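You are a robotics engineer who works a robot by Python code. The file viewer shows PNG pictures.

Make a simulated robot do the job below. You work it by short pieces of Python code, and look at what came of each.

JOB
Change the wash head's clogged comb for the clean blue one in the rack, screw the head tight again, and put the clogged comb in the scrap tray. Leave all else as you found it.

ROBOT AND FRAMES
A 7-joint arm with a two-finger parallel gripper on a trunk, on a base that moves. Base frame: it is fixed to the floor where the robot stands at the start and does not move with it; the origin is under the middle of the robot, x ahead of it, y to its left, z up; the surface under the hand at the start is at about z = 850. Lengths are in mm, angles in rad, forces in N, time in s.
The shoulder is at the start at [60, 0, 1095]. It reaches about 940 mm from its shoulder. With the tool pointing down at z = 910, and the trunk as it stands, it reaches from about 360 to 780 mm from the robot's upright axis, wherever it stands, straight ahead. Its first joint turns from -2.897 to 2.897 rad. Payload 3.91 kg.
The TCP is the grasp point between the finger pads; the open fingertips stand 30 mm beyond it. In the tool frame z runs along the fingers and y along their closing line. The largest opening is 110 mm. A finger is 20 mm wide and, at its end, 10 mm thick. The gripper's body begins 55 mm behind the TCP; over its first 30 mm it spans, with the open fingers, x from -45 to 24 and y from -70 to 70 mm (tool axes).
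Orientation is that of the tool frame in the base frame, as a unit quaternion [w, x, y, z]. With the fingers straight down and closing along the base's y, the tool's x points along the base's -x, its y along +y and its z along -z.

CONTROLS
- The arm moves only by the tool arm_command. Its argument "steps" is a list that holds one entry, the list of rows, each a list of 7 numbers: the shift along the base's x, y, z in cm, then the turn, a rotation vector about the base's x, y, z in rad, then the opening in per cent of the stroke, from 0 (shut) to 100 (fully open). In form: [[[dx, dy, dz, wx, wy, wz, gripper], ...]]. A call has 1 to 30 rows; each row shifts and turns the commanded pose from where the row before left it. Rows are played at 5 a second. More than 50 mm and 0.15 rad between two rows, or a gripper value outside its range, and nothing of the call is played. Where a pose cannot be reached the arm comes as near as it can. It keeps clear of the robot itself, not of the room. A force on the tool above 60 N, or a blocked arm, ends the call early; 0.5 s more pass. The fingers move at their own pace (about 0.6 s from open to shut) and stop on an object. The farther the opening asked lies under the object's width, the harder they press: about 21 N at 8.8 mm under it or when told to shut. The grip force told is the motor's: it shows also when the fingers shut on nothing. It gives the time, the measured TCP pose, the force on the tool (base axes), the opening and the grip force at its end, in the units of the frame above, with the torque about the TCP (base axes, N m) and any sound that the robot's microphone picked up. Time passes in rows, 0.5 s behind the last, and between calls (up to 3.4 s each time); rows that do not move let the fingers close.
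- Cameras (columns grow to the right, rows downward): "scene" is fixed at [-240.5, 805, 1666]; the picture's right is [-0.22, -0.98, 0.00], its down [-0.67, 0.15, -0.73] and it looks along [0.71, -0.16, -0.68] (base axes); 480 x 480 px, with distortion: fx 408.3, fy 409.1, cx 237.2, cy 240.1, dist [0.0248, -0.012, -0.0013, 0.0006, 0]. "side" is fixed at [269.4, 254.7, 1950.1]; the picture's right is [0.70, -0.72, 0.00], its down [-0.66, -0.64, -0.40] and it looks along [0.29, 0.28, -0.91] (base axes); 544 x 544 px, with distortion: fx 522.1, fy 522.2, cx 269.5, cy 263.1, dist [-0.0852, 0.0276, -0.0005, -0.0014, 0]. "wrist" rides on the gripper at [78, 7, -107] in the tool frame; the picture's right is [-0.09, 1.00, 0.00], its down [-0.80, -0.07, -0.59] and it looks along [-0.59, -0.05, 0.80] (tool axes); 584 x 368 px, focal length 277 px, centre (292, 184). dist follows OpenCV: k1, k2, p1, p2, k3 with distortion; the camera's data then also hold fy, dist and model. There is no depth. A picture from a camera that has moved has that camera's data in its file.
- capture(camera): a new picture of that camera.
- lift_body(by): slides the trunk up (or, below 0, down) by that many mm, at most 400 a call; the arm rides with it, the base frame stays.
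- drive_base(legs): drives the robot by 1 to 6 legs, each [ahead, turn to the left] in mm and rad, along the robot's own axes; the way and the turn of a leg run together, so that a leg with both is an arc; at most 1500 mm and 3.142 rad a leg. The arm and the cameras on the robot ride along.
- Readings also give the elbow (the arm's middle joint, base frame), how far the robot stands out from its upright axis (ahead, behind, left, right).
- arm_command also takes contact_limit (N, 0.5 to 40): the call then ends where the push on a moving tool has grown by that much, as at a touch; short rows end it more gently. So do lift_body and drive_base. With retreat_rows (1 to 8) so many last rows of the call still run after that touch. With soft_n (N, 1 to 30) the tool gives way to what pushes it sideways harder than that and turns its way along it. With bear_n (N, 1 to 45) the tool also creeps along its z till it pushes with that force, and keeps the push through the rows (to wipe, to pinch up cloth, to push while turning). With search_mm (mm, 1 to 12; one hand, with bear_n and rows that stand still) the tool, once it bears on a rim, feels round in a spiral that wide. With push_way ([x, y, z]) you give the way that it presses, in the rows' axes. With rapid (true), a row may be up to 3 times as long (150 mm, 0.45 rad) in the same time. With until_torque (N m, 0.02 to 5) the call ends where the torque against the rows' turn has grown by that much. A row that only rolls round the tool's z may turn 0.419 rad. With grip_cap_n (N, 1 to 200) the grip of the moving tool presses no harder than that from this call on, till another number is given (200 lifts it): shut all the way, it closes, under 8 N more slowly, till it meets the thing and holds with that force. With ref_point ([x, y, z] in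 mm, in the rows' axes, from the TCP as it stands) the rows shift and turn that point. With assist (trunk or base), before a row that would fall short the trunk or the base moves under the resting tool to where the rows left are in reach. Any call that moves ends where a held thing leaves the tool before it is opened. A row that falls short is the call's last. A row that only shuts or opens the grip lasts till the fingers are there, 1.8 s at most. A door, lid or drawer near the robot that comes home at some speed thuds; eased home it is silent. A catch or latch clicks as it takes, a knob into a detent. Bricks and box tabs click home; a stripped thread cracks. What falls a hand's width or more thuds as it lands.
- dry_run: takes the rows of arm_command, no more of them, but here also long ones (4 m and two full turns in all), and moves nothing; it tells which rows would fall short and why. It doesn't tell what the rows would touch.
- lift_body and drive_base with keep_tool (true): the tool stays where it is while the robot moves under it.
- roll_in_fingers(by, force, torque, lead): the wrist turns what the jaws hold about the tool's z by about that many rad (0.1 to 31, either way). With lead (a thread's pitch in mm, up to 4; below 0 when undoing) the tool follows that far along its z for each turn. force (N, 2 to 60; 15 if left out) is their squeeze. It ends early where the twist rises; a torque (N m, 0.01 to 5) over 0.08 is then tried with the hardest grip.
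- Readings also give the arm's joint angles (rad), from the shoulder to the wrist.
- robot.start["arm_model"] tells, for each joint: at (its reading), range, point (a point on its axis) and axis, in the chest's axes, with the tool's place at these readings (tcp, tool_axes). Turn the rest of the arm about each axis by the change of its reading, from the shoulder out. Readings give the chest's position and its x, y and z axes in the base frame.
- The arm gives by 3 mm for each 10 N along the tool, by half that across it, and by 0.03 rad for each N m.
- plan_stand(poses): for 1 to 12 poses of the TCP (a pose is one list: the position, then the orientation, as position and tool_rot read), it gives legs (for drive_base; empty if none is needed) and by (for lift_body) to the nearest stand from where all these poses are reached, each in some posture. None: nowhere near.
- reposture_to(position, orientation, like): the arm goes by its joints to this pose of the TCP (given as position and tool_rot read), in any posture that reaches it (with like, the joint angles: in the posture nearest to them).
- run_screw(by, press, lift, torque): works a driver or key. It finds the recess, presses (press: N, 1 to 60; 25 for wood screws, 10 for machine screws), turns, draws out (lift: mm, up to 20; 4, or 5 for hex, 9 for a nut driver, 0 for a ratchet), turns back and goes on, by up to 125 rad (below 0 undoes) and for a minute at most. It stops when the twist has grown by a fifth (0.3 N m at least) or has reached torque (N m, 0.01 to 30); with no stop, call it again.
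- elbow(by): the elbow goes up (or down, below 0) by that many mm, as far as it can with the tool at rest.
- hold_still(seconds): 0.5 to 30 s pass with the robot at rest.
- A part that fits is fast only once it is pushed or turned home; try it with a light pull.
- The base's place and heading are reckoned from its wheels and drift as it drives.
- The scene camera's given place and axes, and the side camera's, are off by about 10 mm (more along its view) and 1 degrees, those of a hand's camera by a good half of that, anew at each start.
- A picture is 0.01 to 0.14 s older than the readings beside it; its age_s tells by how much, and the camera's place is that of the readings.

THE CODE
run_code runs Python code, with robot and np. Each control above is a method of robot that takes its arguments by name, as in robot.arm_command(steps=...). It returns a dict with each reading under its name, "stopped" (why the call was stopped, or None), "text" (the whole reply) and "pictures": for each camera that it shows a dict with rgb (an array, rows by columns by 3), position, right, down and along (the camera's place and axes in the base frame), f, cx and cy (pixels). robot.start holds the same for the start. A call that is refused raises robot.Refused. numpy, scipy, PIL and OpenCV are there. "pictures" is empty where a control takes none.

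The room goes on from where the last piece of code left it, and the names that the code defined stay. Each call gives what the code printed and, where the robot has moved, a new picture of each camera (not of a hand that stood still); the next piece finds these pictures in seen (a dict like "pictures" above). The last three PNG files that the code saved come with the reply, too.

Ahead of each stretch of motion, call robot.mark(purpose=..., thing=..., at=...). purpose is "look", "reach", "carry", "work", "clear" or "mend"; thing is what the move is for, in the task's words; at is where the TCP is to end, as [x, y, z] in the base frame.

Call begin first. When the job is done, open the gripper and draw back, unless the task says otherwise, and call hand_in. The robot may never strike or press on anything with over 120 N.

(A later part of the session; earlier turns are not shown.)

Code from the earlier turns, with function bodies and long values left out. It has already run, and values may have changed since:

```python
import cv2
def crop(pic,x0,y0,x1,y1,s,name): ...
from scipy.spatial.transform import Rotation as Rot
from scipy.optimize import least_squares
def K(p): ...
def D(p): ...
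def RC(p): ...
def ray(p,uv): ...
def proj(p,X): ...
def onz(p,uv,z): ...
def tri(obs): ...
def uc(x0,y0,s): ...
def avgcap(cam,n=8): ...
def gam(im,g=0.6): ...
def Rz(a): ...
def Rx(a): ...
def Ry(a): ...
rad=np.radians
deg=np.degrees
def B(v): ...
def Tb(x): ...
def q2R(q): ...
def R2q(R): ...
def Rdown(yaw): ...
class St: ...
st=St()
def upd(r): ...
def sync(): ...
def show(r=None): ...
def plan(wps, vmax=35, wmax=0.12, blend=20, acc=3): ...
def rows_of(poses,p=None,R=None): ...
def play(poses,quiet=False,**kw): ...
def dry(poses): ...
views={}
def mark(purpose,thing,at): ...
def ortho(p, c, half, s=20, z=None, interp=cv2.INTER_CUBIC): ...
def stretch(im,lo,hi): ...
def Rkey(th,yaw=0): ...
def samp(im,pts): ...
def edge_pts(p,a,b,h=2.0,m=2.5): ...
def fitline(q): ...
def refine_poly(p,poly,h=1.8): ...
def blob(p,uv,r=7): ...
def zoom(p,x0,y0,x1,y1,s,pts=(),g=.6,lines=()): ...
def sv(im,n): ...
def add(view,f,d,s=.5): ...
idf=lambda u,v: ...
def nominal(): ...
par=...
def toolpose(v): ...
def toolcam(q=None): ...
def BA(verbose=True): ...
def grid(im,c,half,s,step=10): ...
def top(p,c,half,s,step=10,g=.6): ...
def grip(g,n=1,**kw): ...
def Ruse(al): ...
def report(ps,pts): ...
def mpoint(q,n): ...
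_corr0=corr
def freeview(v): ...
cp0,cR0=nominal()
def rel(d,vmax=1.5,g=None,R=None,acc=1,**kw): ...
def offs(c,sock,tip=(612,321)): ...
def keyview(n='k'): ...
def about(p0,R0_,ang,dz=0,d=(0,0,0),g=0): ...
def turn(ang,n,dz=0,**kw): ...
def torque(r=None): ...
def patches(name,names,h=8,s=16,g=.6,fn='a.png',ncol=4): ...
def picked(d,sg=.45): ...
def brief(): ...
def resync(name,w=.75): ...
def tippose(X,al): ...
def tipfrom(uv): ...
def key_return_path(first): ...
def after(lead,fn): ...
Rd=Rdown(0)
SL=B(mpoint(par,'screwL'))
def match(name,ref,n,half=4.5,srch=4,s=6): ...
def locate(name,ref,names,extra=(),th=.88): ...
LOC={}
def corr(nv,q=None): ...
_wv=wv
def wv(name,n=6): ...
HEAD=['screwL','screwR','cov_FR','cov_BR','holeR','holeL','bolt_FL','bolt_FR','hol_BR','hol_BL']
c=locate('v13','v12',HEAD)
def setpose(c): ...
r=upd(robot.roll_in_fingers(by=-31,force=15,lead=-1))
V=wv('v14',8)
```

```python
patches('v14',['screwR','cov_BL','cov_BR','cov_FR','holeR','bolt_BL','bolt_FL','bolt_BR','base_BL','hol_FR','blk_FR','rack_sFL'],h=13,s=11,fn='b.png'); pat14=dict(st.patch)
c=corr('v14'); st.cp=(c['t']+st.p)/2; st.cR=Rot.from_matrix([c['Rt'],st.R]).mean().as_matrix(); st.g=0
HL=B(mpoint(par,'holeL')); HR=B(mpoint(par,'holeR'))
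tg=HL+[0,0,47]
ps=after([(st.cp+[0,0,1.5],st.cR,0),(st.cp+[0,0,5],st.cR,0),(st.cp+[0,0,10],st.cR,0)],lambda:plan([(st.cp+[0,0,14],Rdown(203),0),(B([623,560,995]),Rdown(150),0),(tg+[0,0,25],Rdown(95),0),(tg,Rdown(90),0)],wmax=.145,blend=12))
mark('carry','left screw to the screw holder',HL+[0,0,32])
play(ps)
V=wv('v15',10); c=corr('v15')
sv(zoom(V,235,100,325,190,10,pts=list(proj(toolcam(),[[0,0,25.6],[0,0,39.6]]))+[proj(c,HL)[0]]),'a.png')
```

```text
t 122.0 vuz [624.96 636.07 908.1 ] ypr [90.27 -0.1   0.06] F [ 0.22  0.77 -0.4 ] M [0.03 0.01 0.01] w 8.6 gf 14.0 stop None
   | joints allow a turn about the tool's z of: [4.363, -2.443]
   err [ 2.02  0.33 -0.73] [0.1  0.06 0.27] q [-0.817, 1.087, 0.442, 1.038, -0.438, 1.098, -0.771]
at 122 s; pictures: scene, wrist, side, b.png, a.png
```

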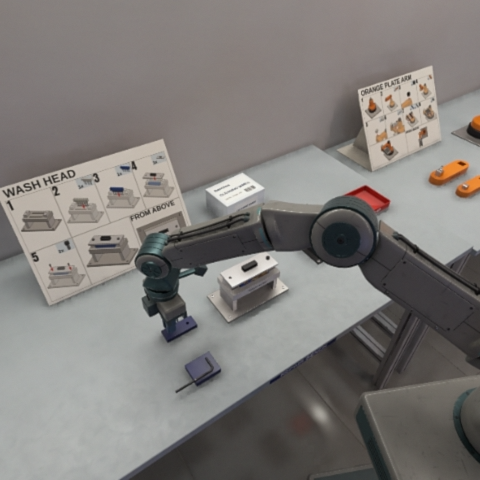

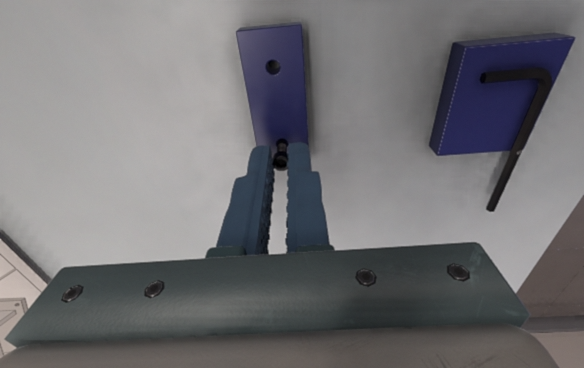

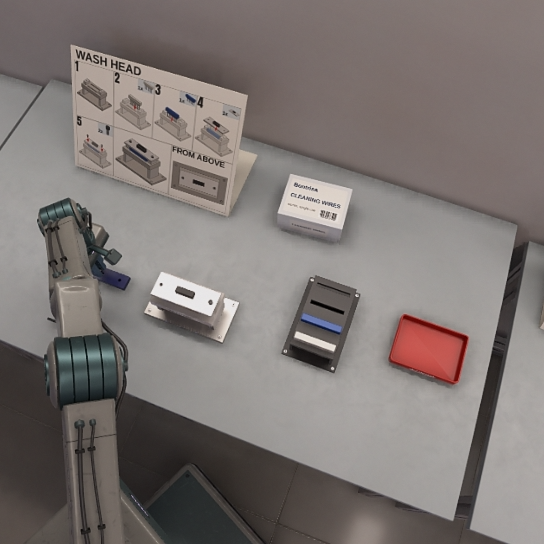

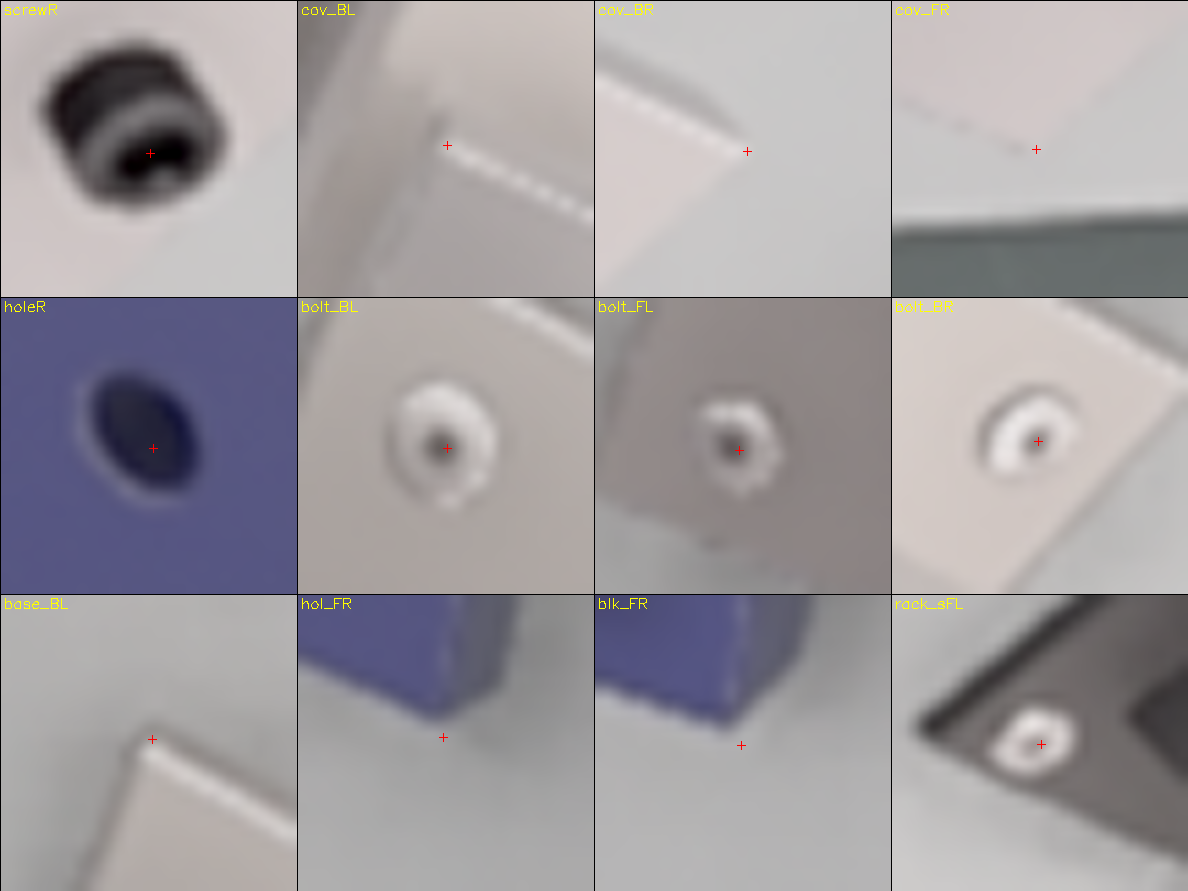

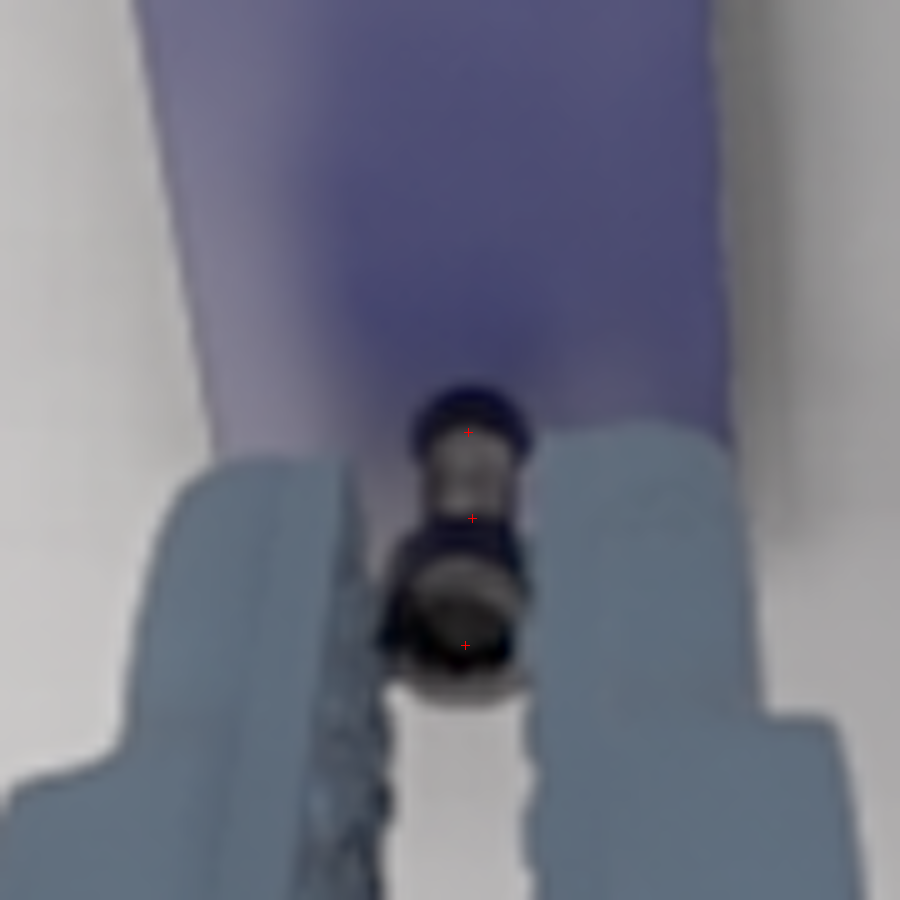

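```python
st.patch=pat14
picked({'screwR':(153,153),'cov_BL':(441,146),'cov_BR':(747,153),'cov_FR':(1030,157),'holeR':(142,434),'bolt_BL':(441,446),'bolt_FL':(732,446),'bolt_BR':(1037,441),'base_BL':(143,745),'hol_FR':(441,725),'blk_FR':(730,730),'rack_sFL':(1039,745)})
V=wv('v15',20)
patches('v15',['holeR','hol_FR','hol_BR','blk_BR','blk_FR','blk_BL','blk_BL0','blk_BR0'],h=13,s=11,fn='b.png')
def circ(c,r,n=24): return [np.array(c)+[r*np.cos(a),r*np.sin(a),0] for a in np.linspace(0,2*np.pi,n+1)]
tc=toolcam()
L=[proj(tc,circ([0,0,26.3],4.8)),proj(tc,circ([0,0,32.3],5)),proj(tc,circ([0,0,44.3],2.9))]
Vs=dict(V); Vs['rgbf']=V['rgbf']*3
sv(np.hstack([zoom(Vs,266,132,298,176,18,g=.7),zoom(Vs,266,132,298,176,18,g=.7,lines=L)]),'a.png')
```

```text
at 122 s; pictures: b.png, a.png
```

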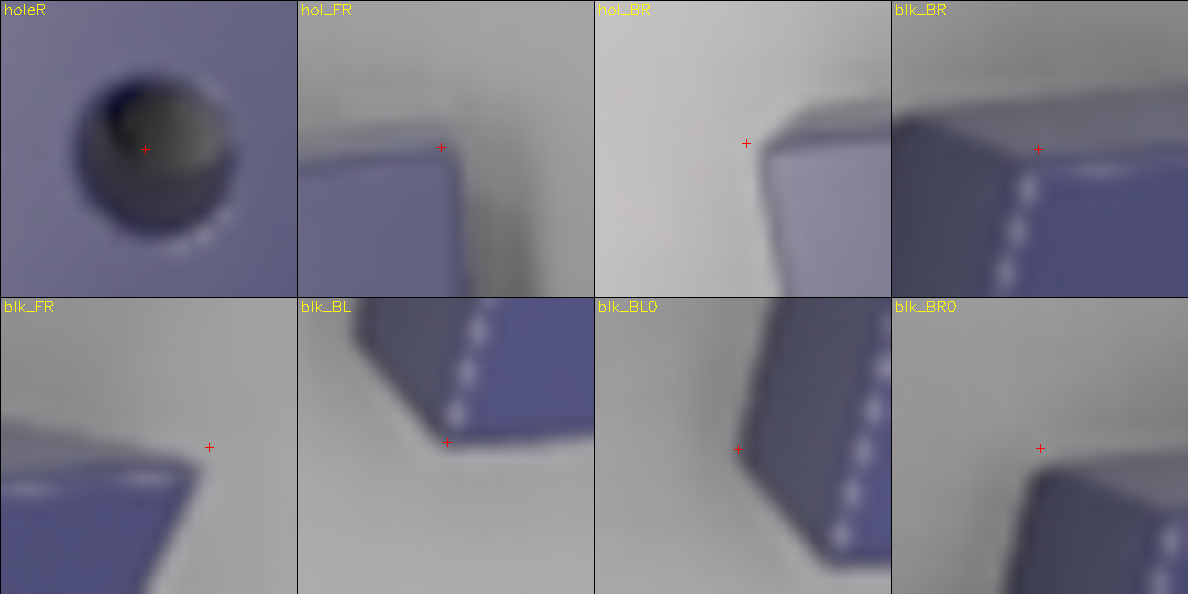

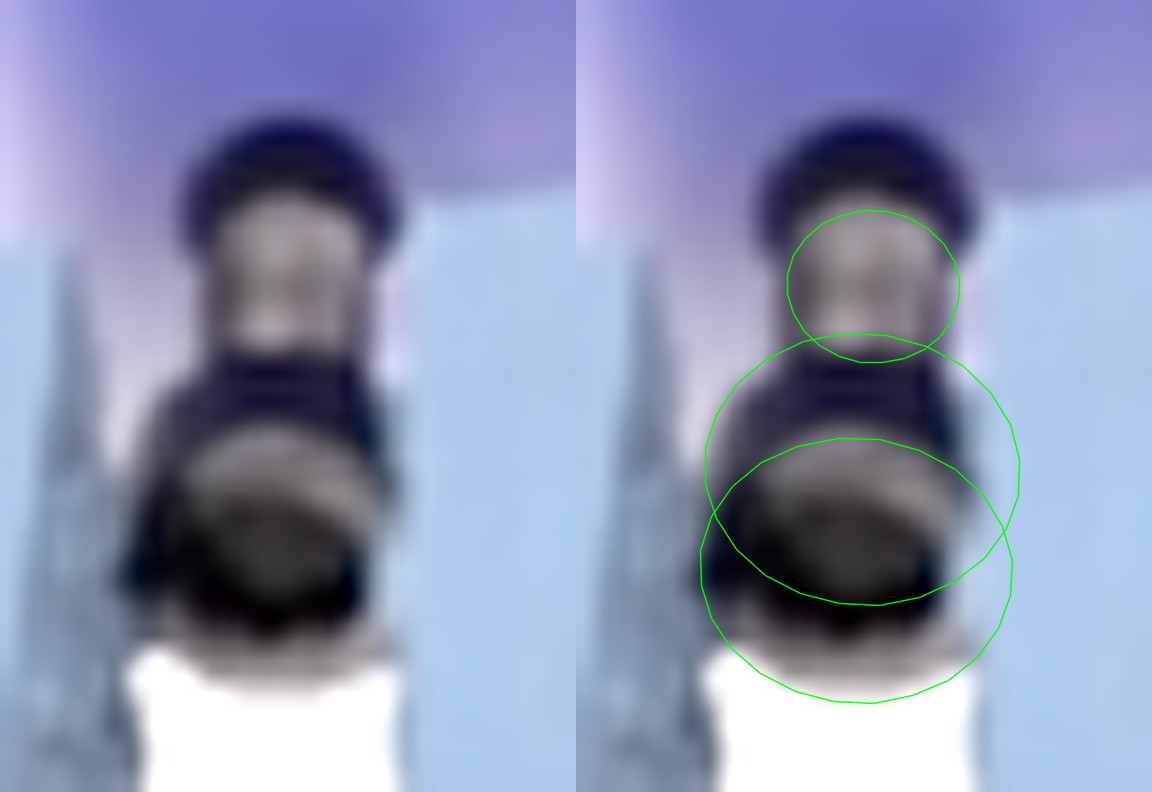

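```python
picked({'holeR':(156,157),'hol_FR':(457,150),'hol_BR':(760,147),'blk_BR':(1031,160),'blk_FR':(202,463),'blk_BL':(445,449),'blk_BL0':(739,455),'blk_BR0':(1035,468)})
add('v15',uc(266,132,18),{'holeL':(291,217)})
cp0_old=cp0.copy()
BA(False); brief(); c=corr('v15'); setpose(c)
HL=B(mpoint(par,'holeL')); HR=B(mpoint(par,'holeR')); print(c['Rt'].T@(HL-c['t']))
stip=np.array([.6,-.3,44.3]); Rq=Rdown(90)
r=play(plan([(HL+[0,0,.8]-Rq@stip,Rq,0),(HL+[0,0,-12.5]-Rq@stip,Rq,0)],vmax=2,acc=3,blend=.3),contact_limit=4)
V=wv('k',6); sv(zoom(V,235,100,325,190,10),'a.png')
```

```text
scene rms 0.22 []
side rms 0.27 []
v1 rms 0.34 []
v10 rms 0.18 []
v12 rms 0.21 []
v14 rms 0.24 []
v15 rms 0.23 []
v2 rms 0.32 [('cov_FL', [0.2, -1.1])]
v3 rms 0.32 [('blk_BR', [0.5, 1.0])]
v5 rms 0.20 []
v6 rms 0.30 []
v8 rms 0.21 []
v9 rms 0.17 []
fing [-0.04 -0.29 -0.09  0.04  0.26 -0.05 -0.04  0.02  0.39 -0.12  0.52  0.3 ]
z0 850.52, hv 623.00, hu 613.94, hz 861.61, hs 22.04, wv 622.76, wu 413.62, wa -0.12, cl 67.81, cw 26.36, cz 947.11, ss 56.02, sz 952.62, cam0 2.14, cam1 6.76, cam2 3.74, cam3 -0.05, cam4 0.12, cam5 0.14
[ 1.74  0.12 46.42]
t 124.4 vuz [623.45 635.85 894.7 ] ypr [89.8  0.   0. ] F [-1.67  0.17  3.3 ] M [0.03 0.03 0.01] w 8.6 gf 14.0 stop None
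   | joints allow a turn about the tool's z of: [4.363, -2.443]
   err [ 0.72 -0.73  1.29] [ 0.   0.  -0.2] q [-0.815, 1.1, 0.435, 1.051, -0.44, 1.075, -0.763]
at 124 s; pictures: scene, wrist, side, a.png
```

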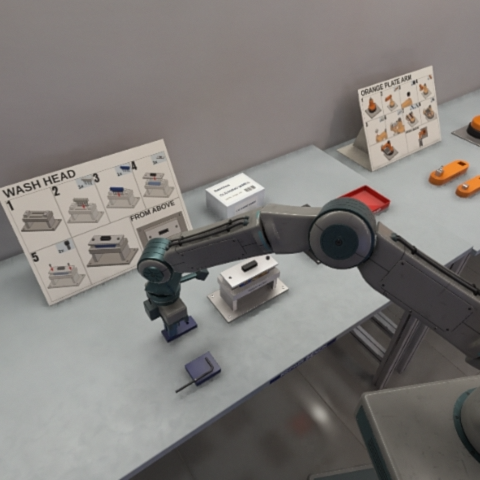

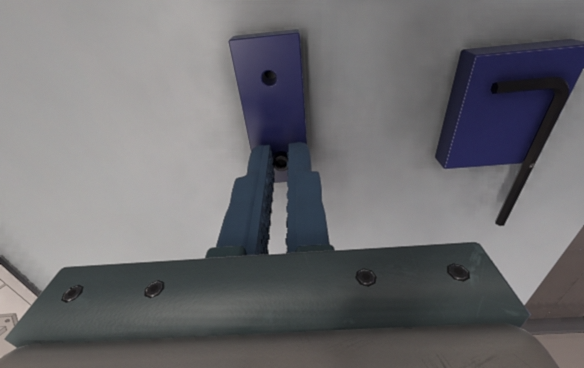

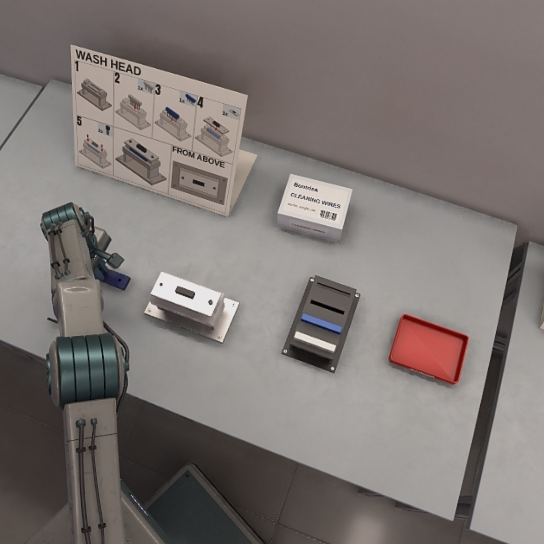

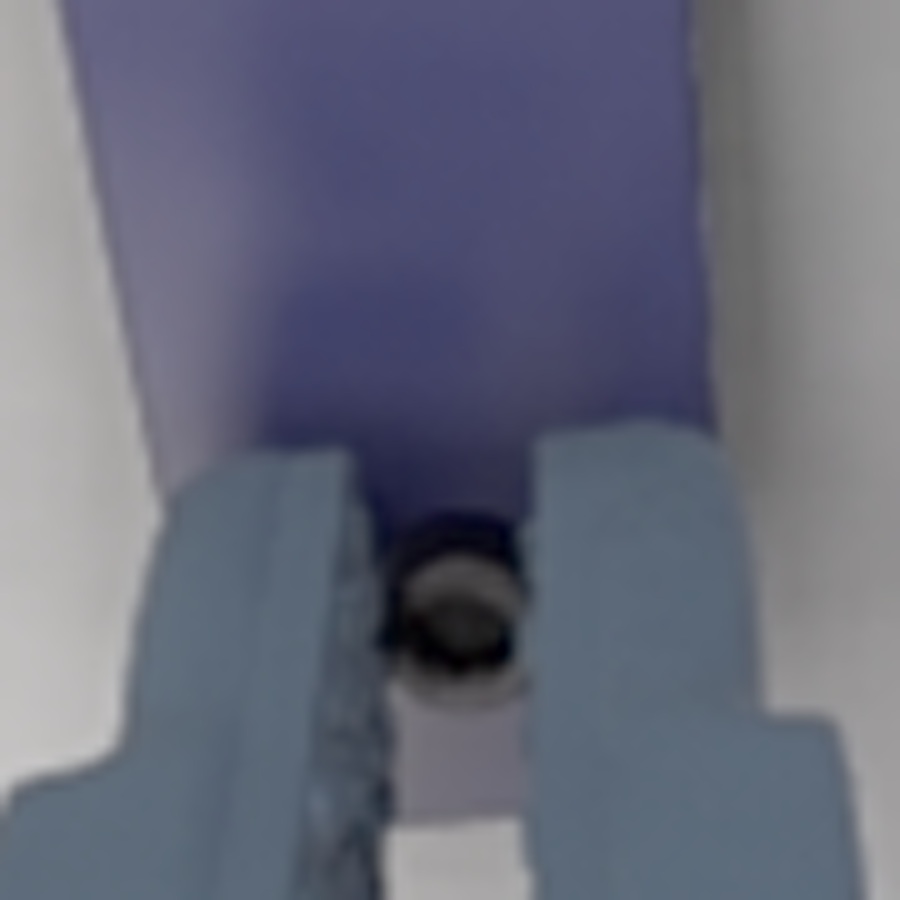

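```python
mark('clear','left screw',st.cp+[0,0,20])
grip(15,quiet=True)
SL=B(mpoint(par,'screwL')); SR=B(mpoint(par,'screwR'))
tg=SR+[0,0,33]
ps=after([(st.cp+[0,0,3],st.cR,15),(st.cp+[0,0,12],st.cR,15)],lambda:plan([(st.cp+[0,0,25],Rdown(86),15),(B([623,560,1012]),Rdown(55),18),(tg+[0,0,28],Rdown(3),18),(tg,Rd,18)],wmax=.145,blend=14))
mark('reach','right screw',SR+[0,0,25.6])
play(ps)
V=wv('v16',10); c=locate('v16','v12',['screwR','cov_FR','cov_BR','bolt_FL','bolt_FR','cov_FL'],th=.8); print(c['Rt'].T@(SR-c['t']))
patches('v16',['screwR','cov_FL','cov_BL','bolt_FR','bolt_FL','rack_sFL','rack_sBL','rack_sFR'],h=13,s=11)
```

```text
t 128.9 vuz [622.75 356.88 985.6 ] ypr [-0.23  0.2   0.16] F [ 0.34 -1.23  1.4 ] M [-0.02 -0.04  0.  ] w 19.7 gf 0.1 stop None
   | joints allow a turn about the tool's z of: [3.491, -3.84]
   err [ 0.11 -0.72 -0.02] [ 0.16  0.2  -0.23] q [-0.515, 0.665, 0.122, 1.553, -0.091, 0.93, 0.229]
located ['cov_BR', 'bolt_FL', 'bolt_FR'] rms 0.56 tcp [622.36 356.58 986.19] corr [-0.2  -0.7   0.41  0.12  0.05  0.05]
[-0.4   0.83 33.57]
at 129 s; pictures: scene, wrist, side, a.png
```

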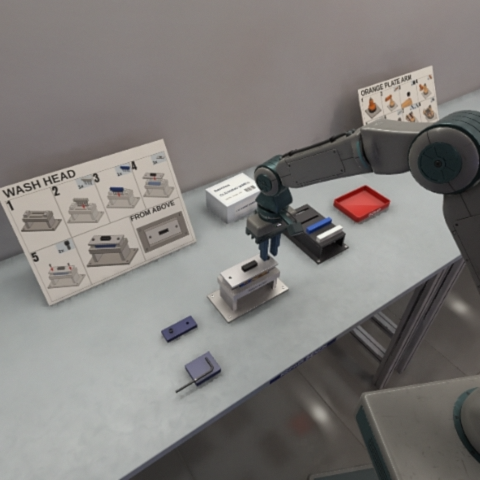

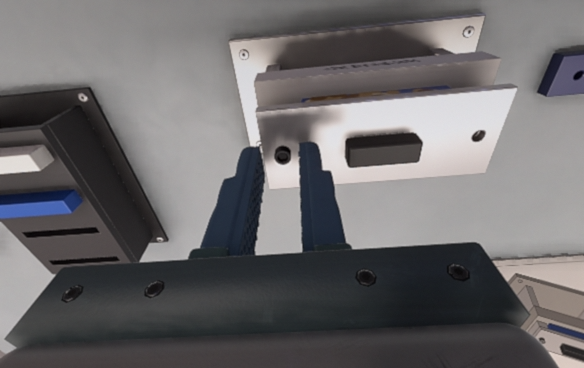

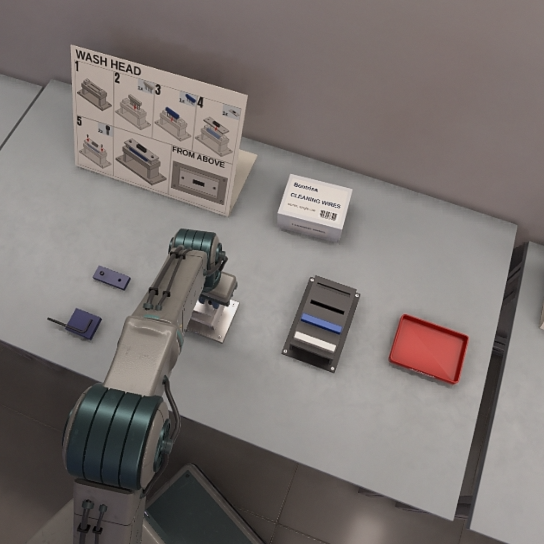

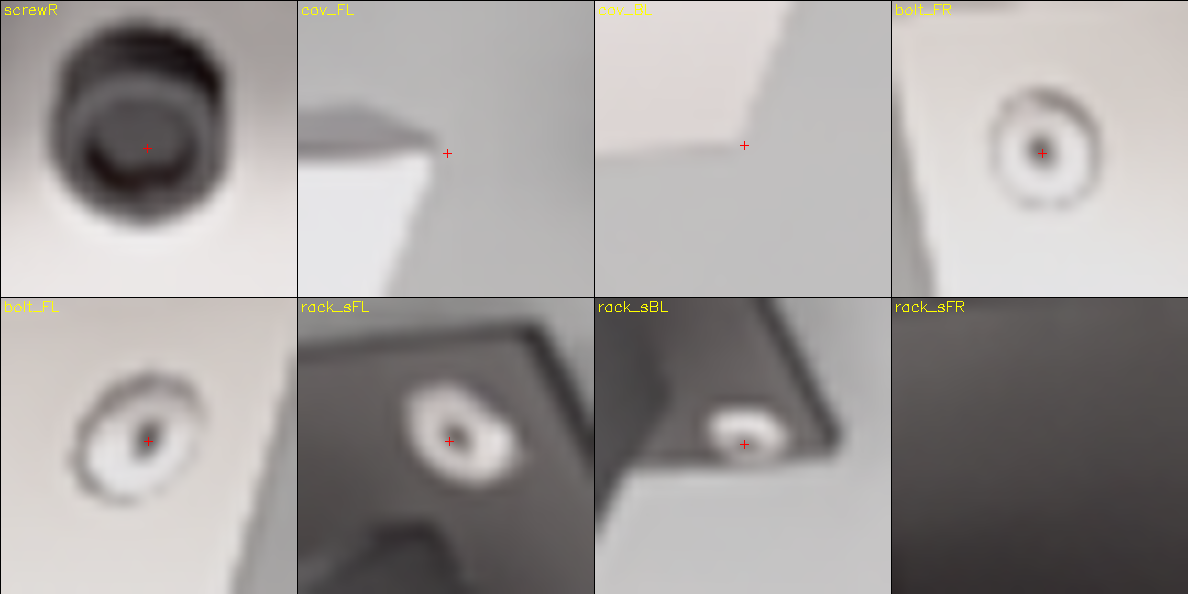

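```python
def pk(d):
    out=[]
    for n,(u,v) in d.items():
        name,x0,y0,s,ox,oy=st.patch[n]; out.append((n,np.array(uc(x0,y0,s)(u-ox,v-oy))))
    return out
picked({'screwR':(141,149),'bolt_FR':(1042,151),'bolt_FL':(148,439),'rack_sFL':(456,437),'rack_sBL':(746,446)})
BA(False); brief(); c=corr('v16'); setpose(c); SR=B(mpoint(par,'screwR')); SL=B(mpoint(par,'screwL')); print(c['Rt'].T@(SR-c['t']))
play(plan([(SR+[0,0,25.3],Rd,14)],vmax=2.5,acc=2),contact_limit=4)
mark('work','spin out the right screw',SR+[0,0,34])
r=upd(robot.roll_in_fingers(by=-31,force=15,lead=-1)); show(r); print(r['joint angles'])
V=wv('v17',8)
sv(zoom(V,235,120,325,200,10,pts=proj(toolcam(),[[0,0,25.6],[0,0,30]])),'a.png')
```

```text
scene rms 0.22 []
side rms 0.28 []
v1 rms 0.34 []
v10 rms 0.18 []
v12 rms 0.21 []
v14 rms 0.24 []
v15 rms 0.23 []
v16 rms 0.13 []
v2 rms 0.32 [('cov_FL', [0.2, -1.1])]
v3 rms 0.33 [('blk_BR', [0.5, 1.0])]
v5 rms 0.20 []
v6 rms 0.34 []
v8 rms 0.21 []
v9 rms 0.19 []
fing [-0.03 -0.28 -0.07  0.03  0.27 -0.05 -0.03  0.02  0.4  -0.12  0.53  0.29]
z0 850.53, hv 623.00, hu 613.95, hz 861.62, hs 22.04, wv 622.75, wu 413.67, wa -0.12, cl 67.77, cw 26.35, cz 947.12, ss 55.98, sz 952.64, cam0 2.08, cam1 6.77, cam2 3.71, cam3 -0.05, cam4 0.14, cam5 0.15
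[-0.27  0.51 33.4 ]
t 130.2 vuz [623.29 357.63 979.3 ] ypr [-0.12  0.2   0.16] F [ 0.76 -0.   -0.7 ] M [ 0.   -0.04 -0.01] w 15.8 gf 0.1 stop None
   | joints allow a turn about the tool's z of: [3.491, -3.84]
   err [ 0.66 -0.06  1.36] [ 0.16  0.2  -0.12] q [-0.517, 0.679, 0.12, 1.553, -0.093, 0.916, 0.229]
t 178.8 vuz [622.41 358.88 985.2 ] ypr [-157.25   -0.21    0.78] F [-0.13 -0.05  0.2 ] M [-0.01  0.01  0.  ] w 9.3 gf 14.2 stop it has come off its thread and is still held
   | fingers rolled: -25.482
   | strokes: 9
   | stopped: it has come off its thread and is still held
[-0.047, 0.85, 0.885, 1.553, -0.731, 1.094, -2.862]
at 179 s; pictures: scene, wrist, side, a.png
```

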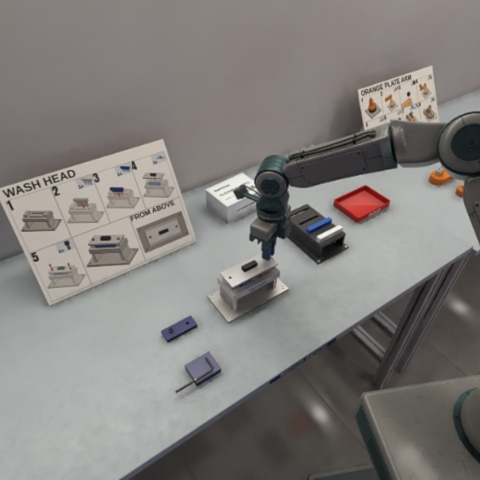

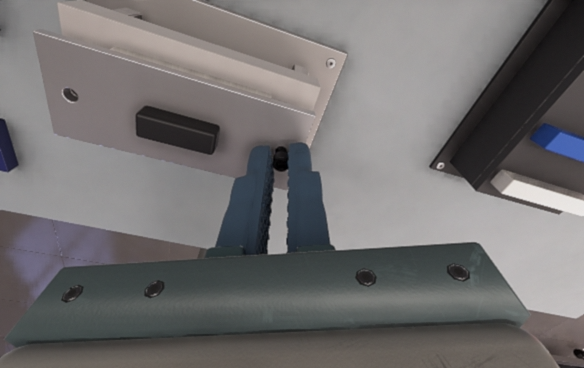

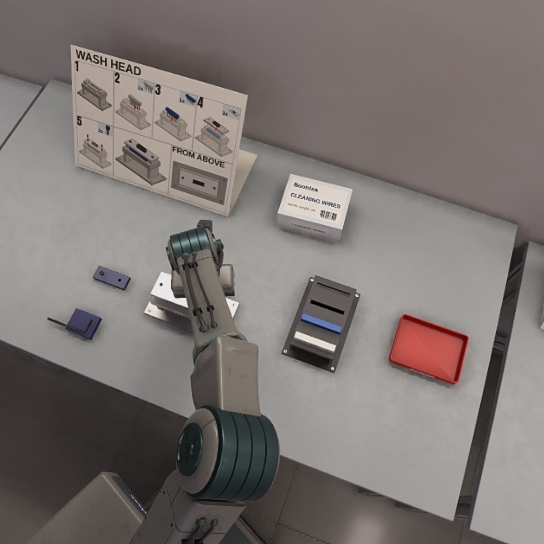

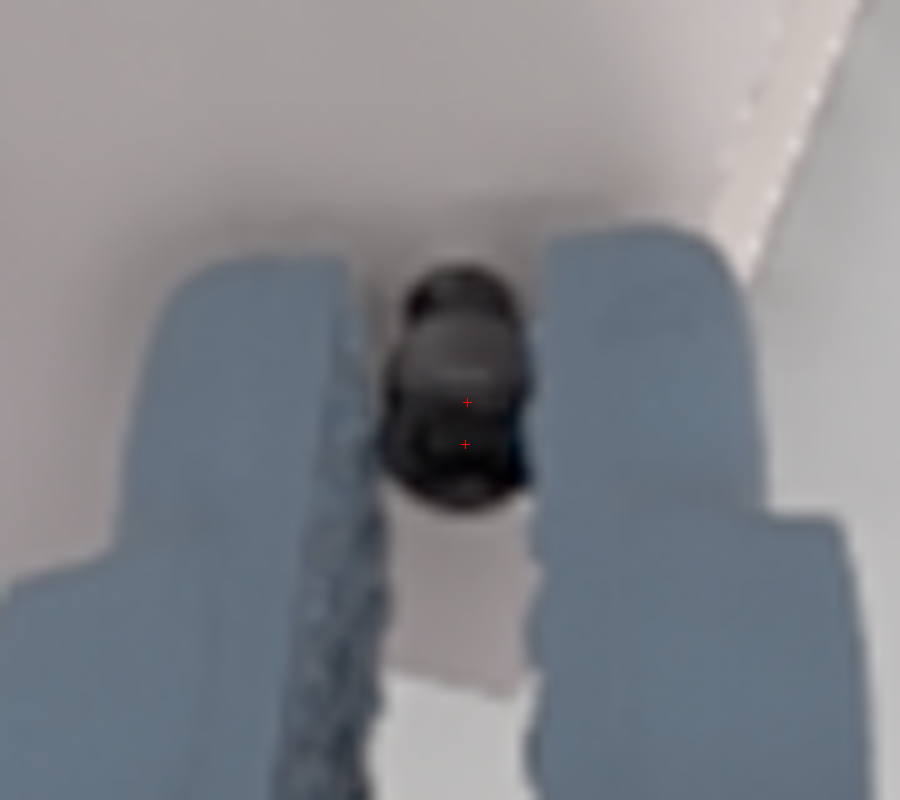

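```python
c=corr('v17'); st.cp=(c['t']+st.p)/2; st.cR=Rot.from_matrix([c['Rt'],st.R]).mean().as_matrix(); st.g=0
tg=HR+[0,0,48.5]
ps=after([(st.cp+[0,0,z],st.cR,0) for z in (1.5,4.5,9,15)],lambda:plan([(st.cp+[0,0,20],Rdown(195),0),(B([623,520,1015]),Rdown(140),0),(tg+[0,0,35],Rdown(96),0),(tg,Rdown(90),0)],wmax=.145,blend=12))
mark('carry','right screw to the screw holder',HR+[0,0,32])
play(ps)
V=wv('v18',12); c=locate('v18','v15',['hol_FR','hol_BR','blk_BR','blk_FR','blk_BL','blk_BL0','blk_BR0'],th=.8); print(c['Rt'].T@(HR-c['t']))
def screwview(V,c,H,head=(0,0,25.6),tip=None,fn='a.png'):
    head=np.array(head,float); tip=head+[0,0,18] if tip is None else np.array(tip,float); tc=toolcam()
    L=[proj(tc,circ(head,4.8)),proj(tc,circ(tip,2.9)),proj(c,circ(H,3.6))]
    Vs=dict(V); Vs['rgbf']=V['rgbf']*2
    sv(np.hstack([zoom(Vs,266,128,298,176,18,g=.6),zoom(Vs,266,128,298,176,18,g=.6,lines=L)]),fn)
screwview(V,c,HR)
```

```text
t 183.3 vuz [623.24 589.34 911.8 ] ypr [89.86  0.35 -0.09] F [-0.75  0.54 -0.3 ] M [-0.02  0.03  0.02] w 9.0 gf 20.8 stop None
   | joints allow a turn about the tool's z of: [4.538, -2.443]
   err [ 0.26 -2.55  1.69] [-0.35 -0.09 -0.14] q [-0.744, 1.011, 0.417, 1.182, -0.415, 1.031, -0.812]
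located ['blk_BL', 'blk_BL0', 'blk_BR0'] rms 0.48 tcp [623.72 591.27 911.83] corr [-0.29  0.25  0.46 -0.03 -0.02 -0.05]
[-0.86  0.66 50.22]
at 183 s; pictures: scene, wrist, side, a.png
```

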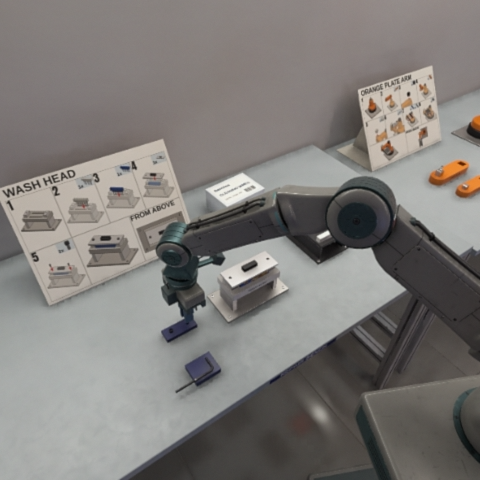

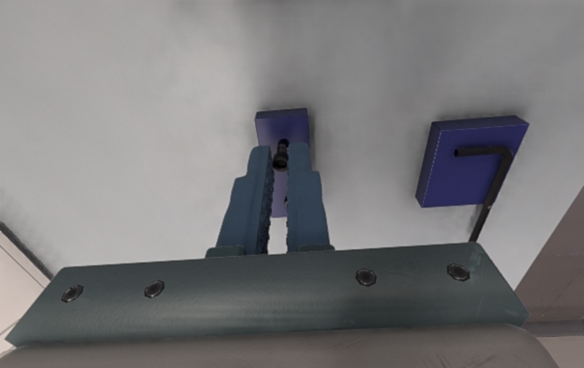

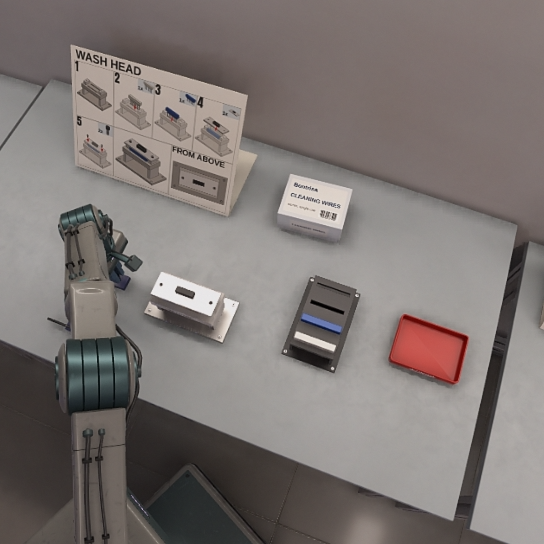

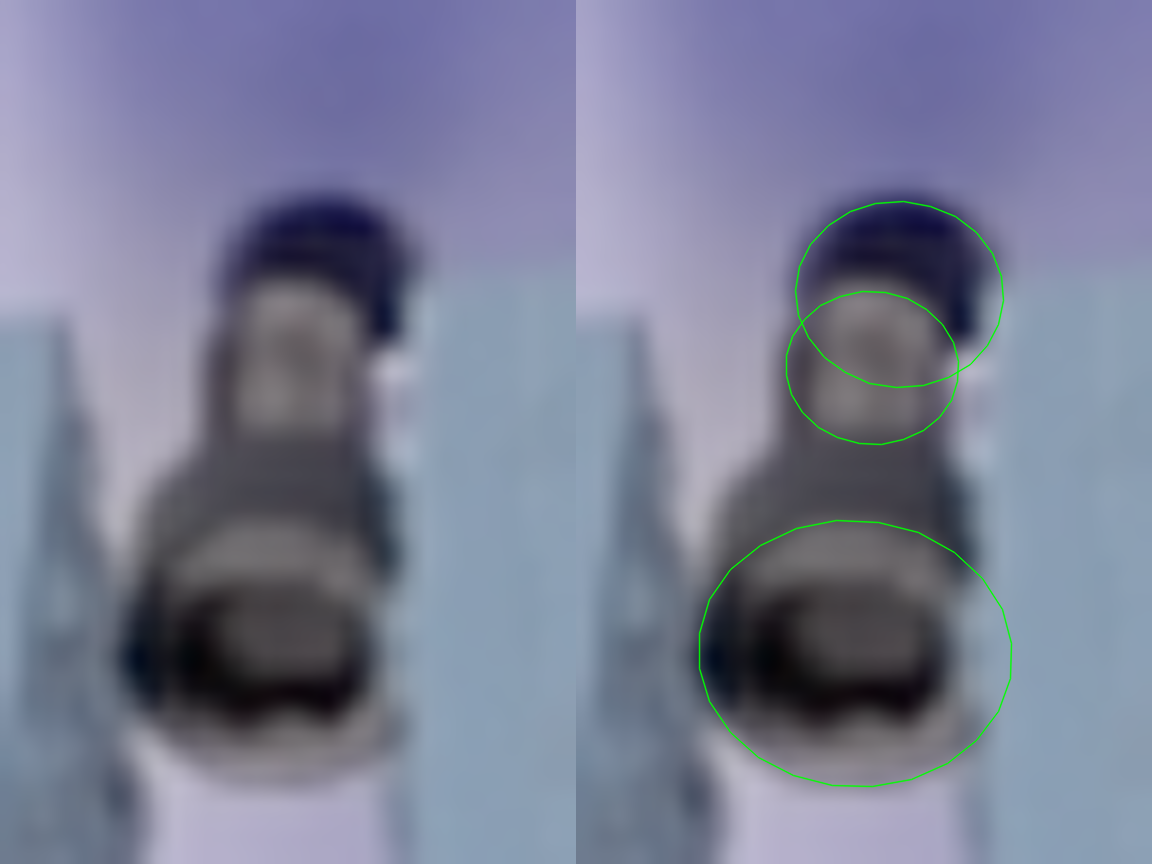

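```python
setpose(c); stip=np.array([.3,0,43.6])
r=play(plan([(HR+[0,0,1.5]-Rq@stip,Rq,0),(HR+[0,0,-12.2]-Rq@stip,Rq,0)],vmax=2.2,acc=3,blend=.5),contact_limit=4)
V=wv('k',6); sv(zoom(V,235,100,325,190,8),'a.png')
sv(top(corr('v2'),(623,413,959),(20,35),14,5),'b.png')
sv(top(corr('v6'),(623,413,959),(20,35),14,5),'c.png')
```

```text
t 185.9 vuz [622.04 592.37 895.5 ] ypr [90.11  0.   -0.41] F [ 1.01 -1.2   2.4 ] M [-0.06 -0.03 -0.01] w 9.0 gf 20.5 stop None
   | joints allow a turn about the tool's z of: [4.538, -2.443]
   err [-0.94  0.17  2.49] [-0.   -0.41  0.11] q [-0.749, 1.03, 0.41, 1.197, -0.424, 0.991, -0.801]
at 186 s; pictures: scene, wrist, side, a.png, b.png, c.png
```

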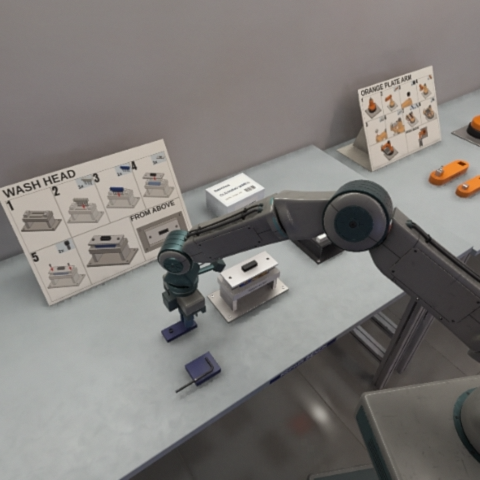

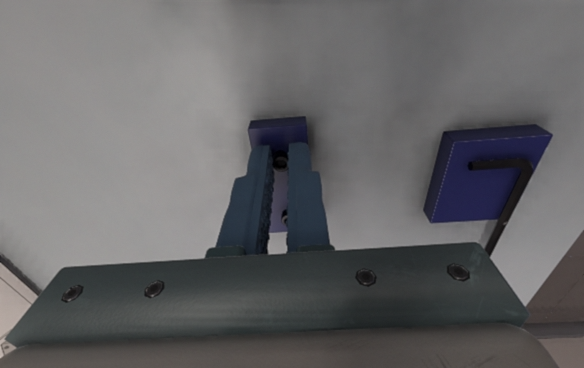

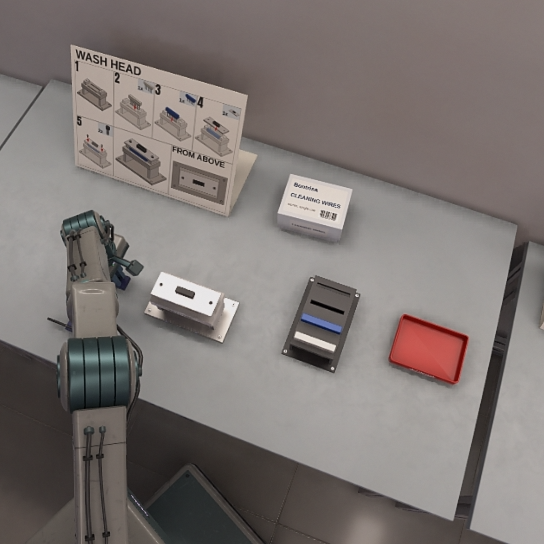

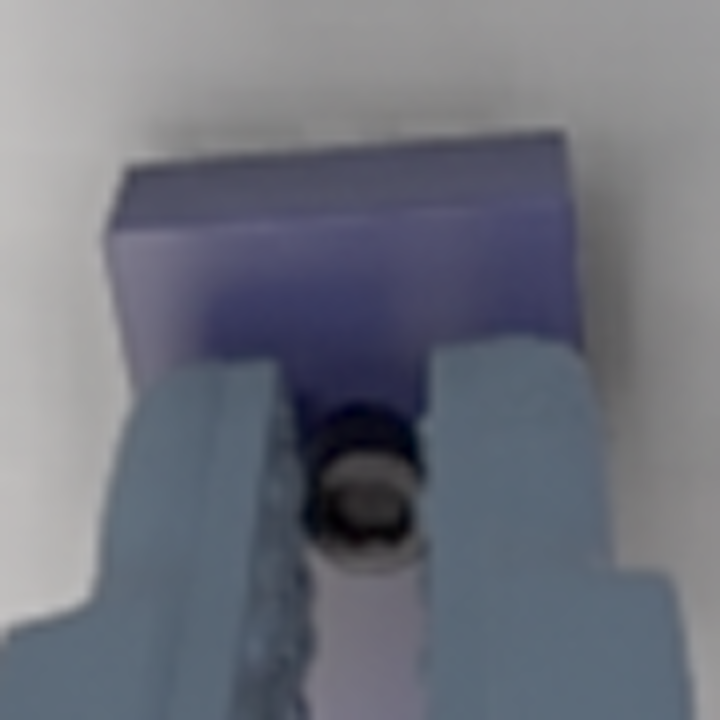

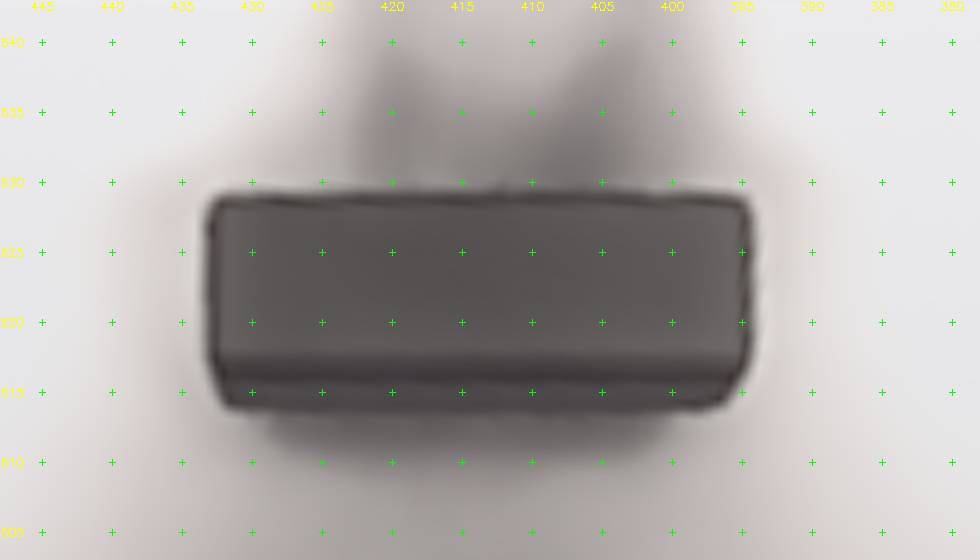

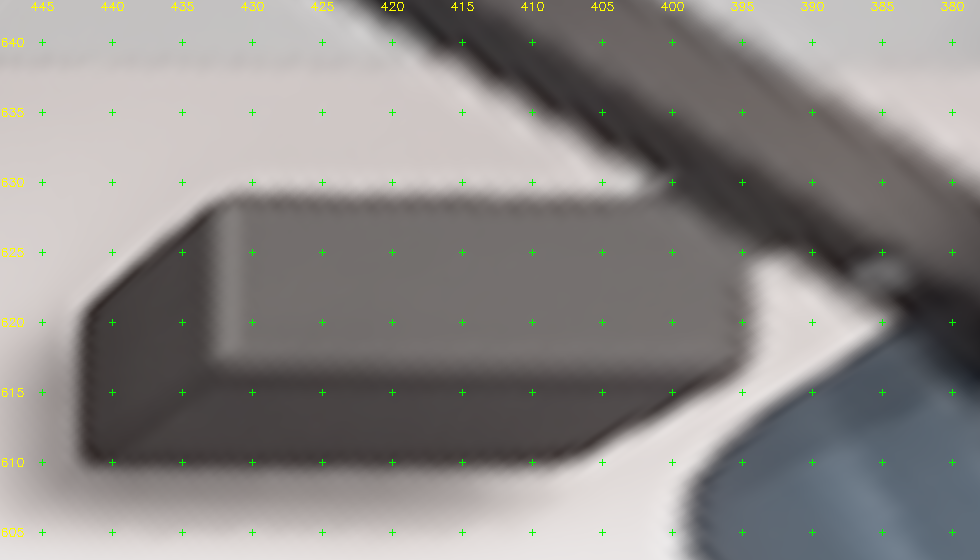

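```python
mark('clear','right screw',st.cp+[0,0,20])
grip(15,quiet=True)
WC=B([par['wv'],par['wu'],par['cz']]); Rq=Rdown(90+par['wa'])
tg=WC+[0,0,40]
ps=after([(st.cp+[0,0,3],st.cR,15),(st.cp+[0,0,12],st.cR,15)],lambda:plan([(st.cp+[0,0,40],Rq,18),(B([623,535,1010]),Rq,24),(tg+[0,0,28],Rq,24),(tg,Rq,24)],blend=14))
mark('reach','wash head cover',WC+[0,0,32])
play(ps)
V=wv('v19',10); c=corr('v19')
sv(top(c,(623,400,par['cz']),(45,70),9,10),'a.png')
patches('v19',['bolt_FR','bolt_BR','base_FR','base_BR','cov_FR','cov_BR','bolt_FL','blk_BR'],h=13,s=11,fn='b.png')
```

```text
t 189.6 vuz [621.68 415.59 987.  ] ypr [90.11  0.    0.  ] F [-0.79  0.45 -0.1 ] M [ 0.02 -0.01 -0.03] w 27.0 gf 0.0 stop None
   | joints allow a turn about the tool's z of: [4.887, -2.269]
   err [-1.06  1.91 -0.12] [0.   0.   0.23] q [-0.4, 0.733, 0.454, 1.503, -0.358, 0.991, -1.061]
at 190 s; pictures: scene, wrist, side, a.png, b.png
```

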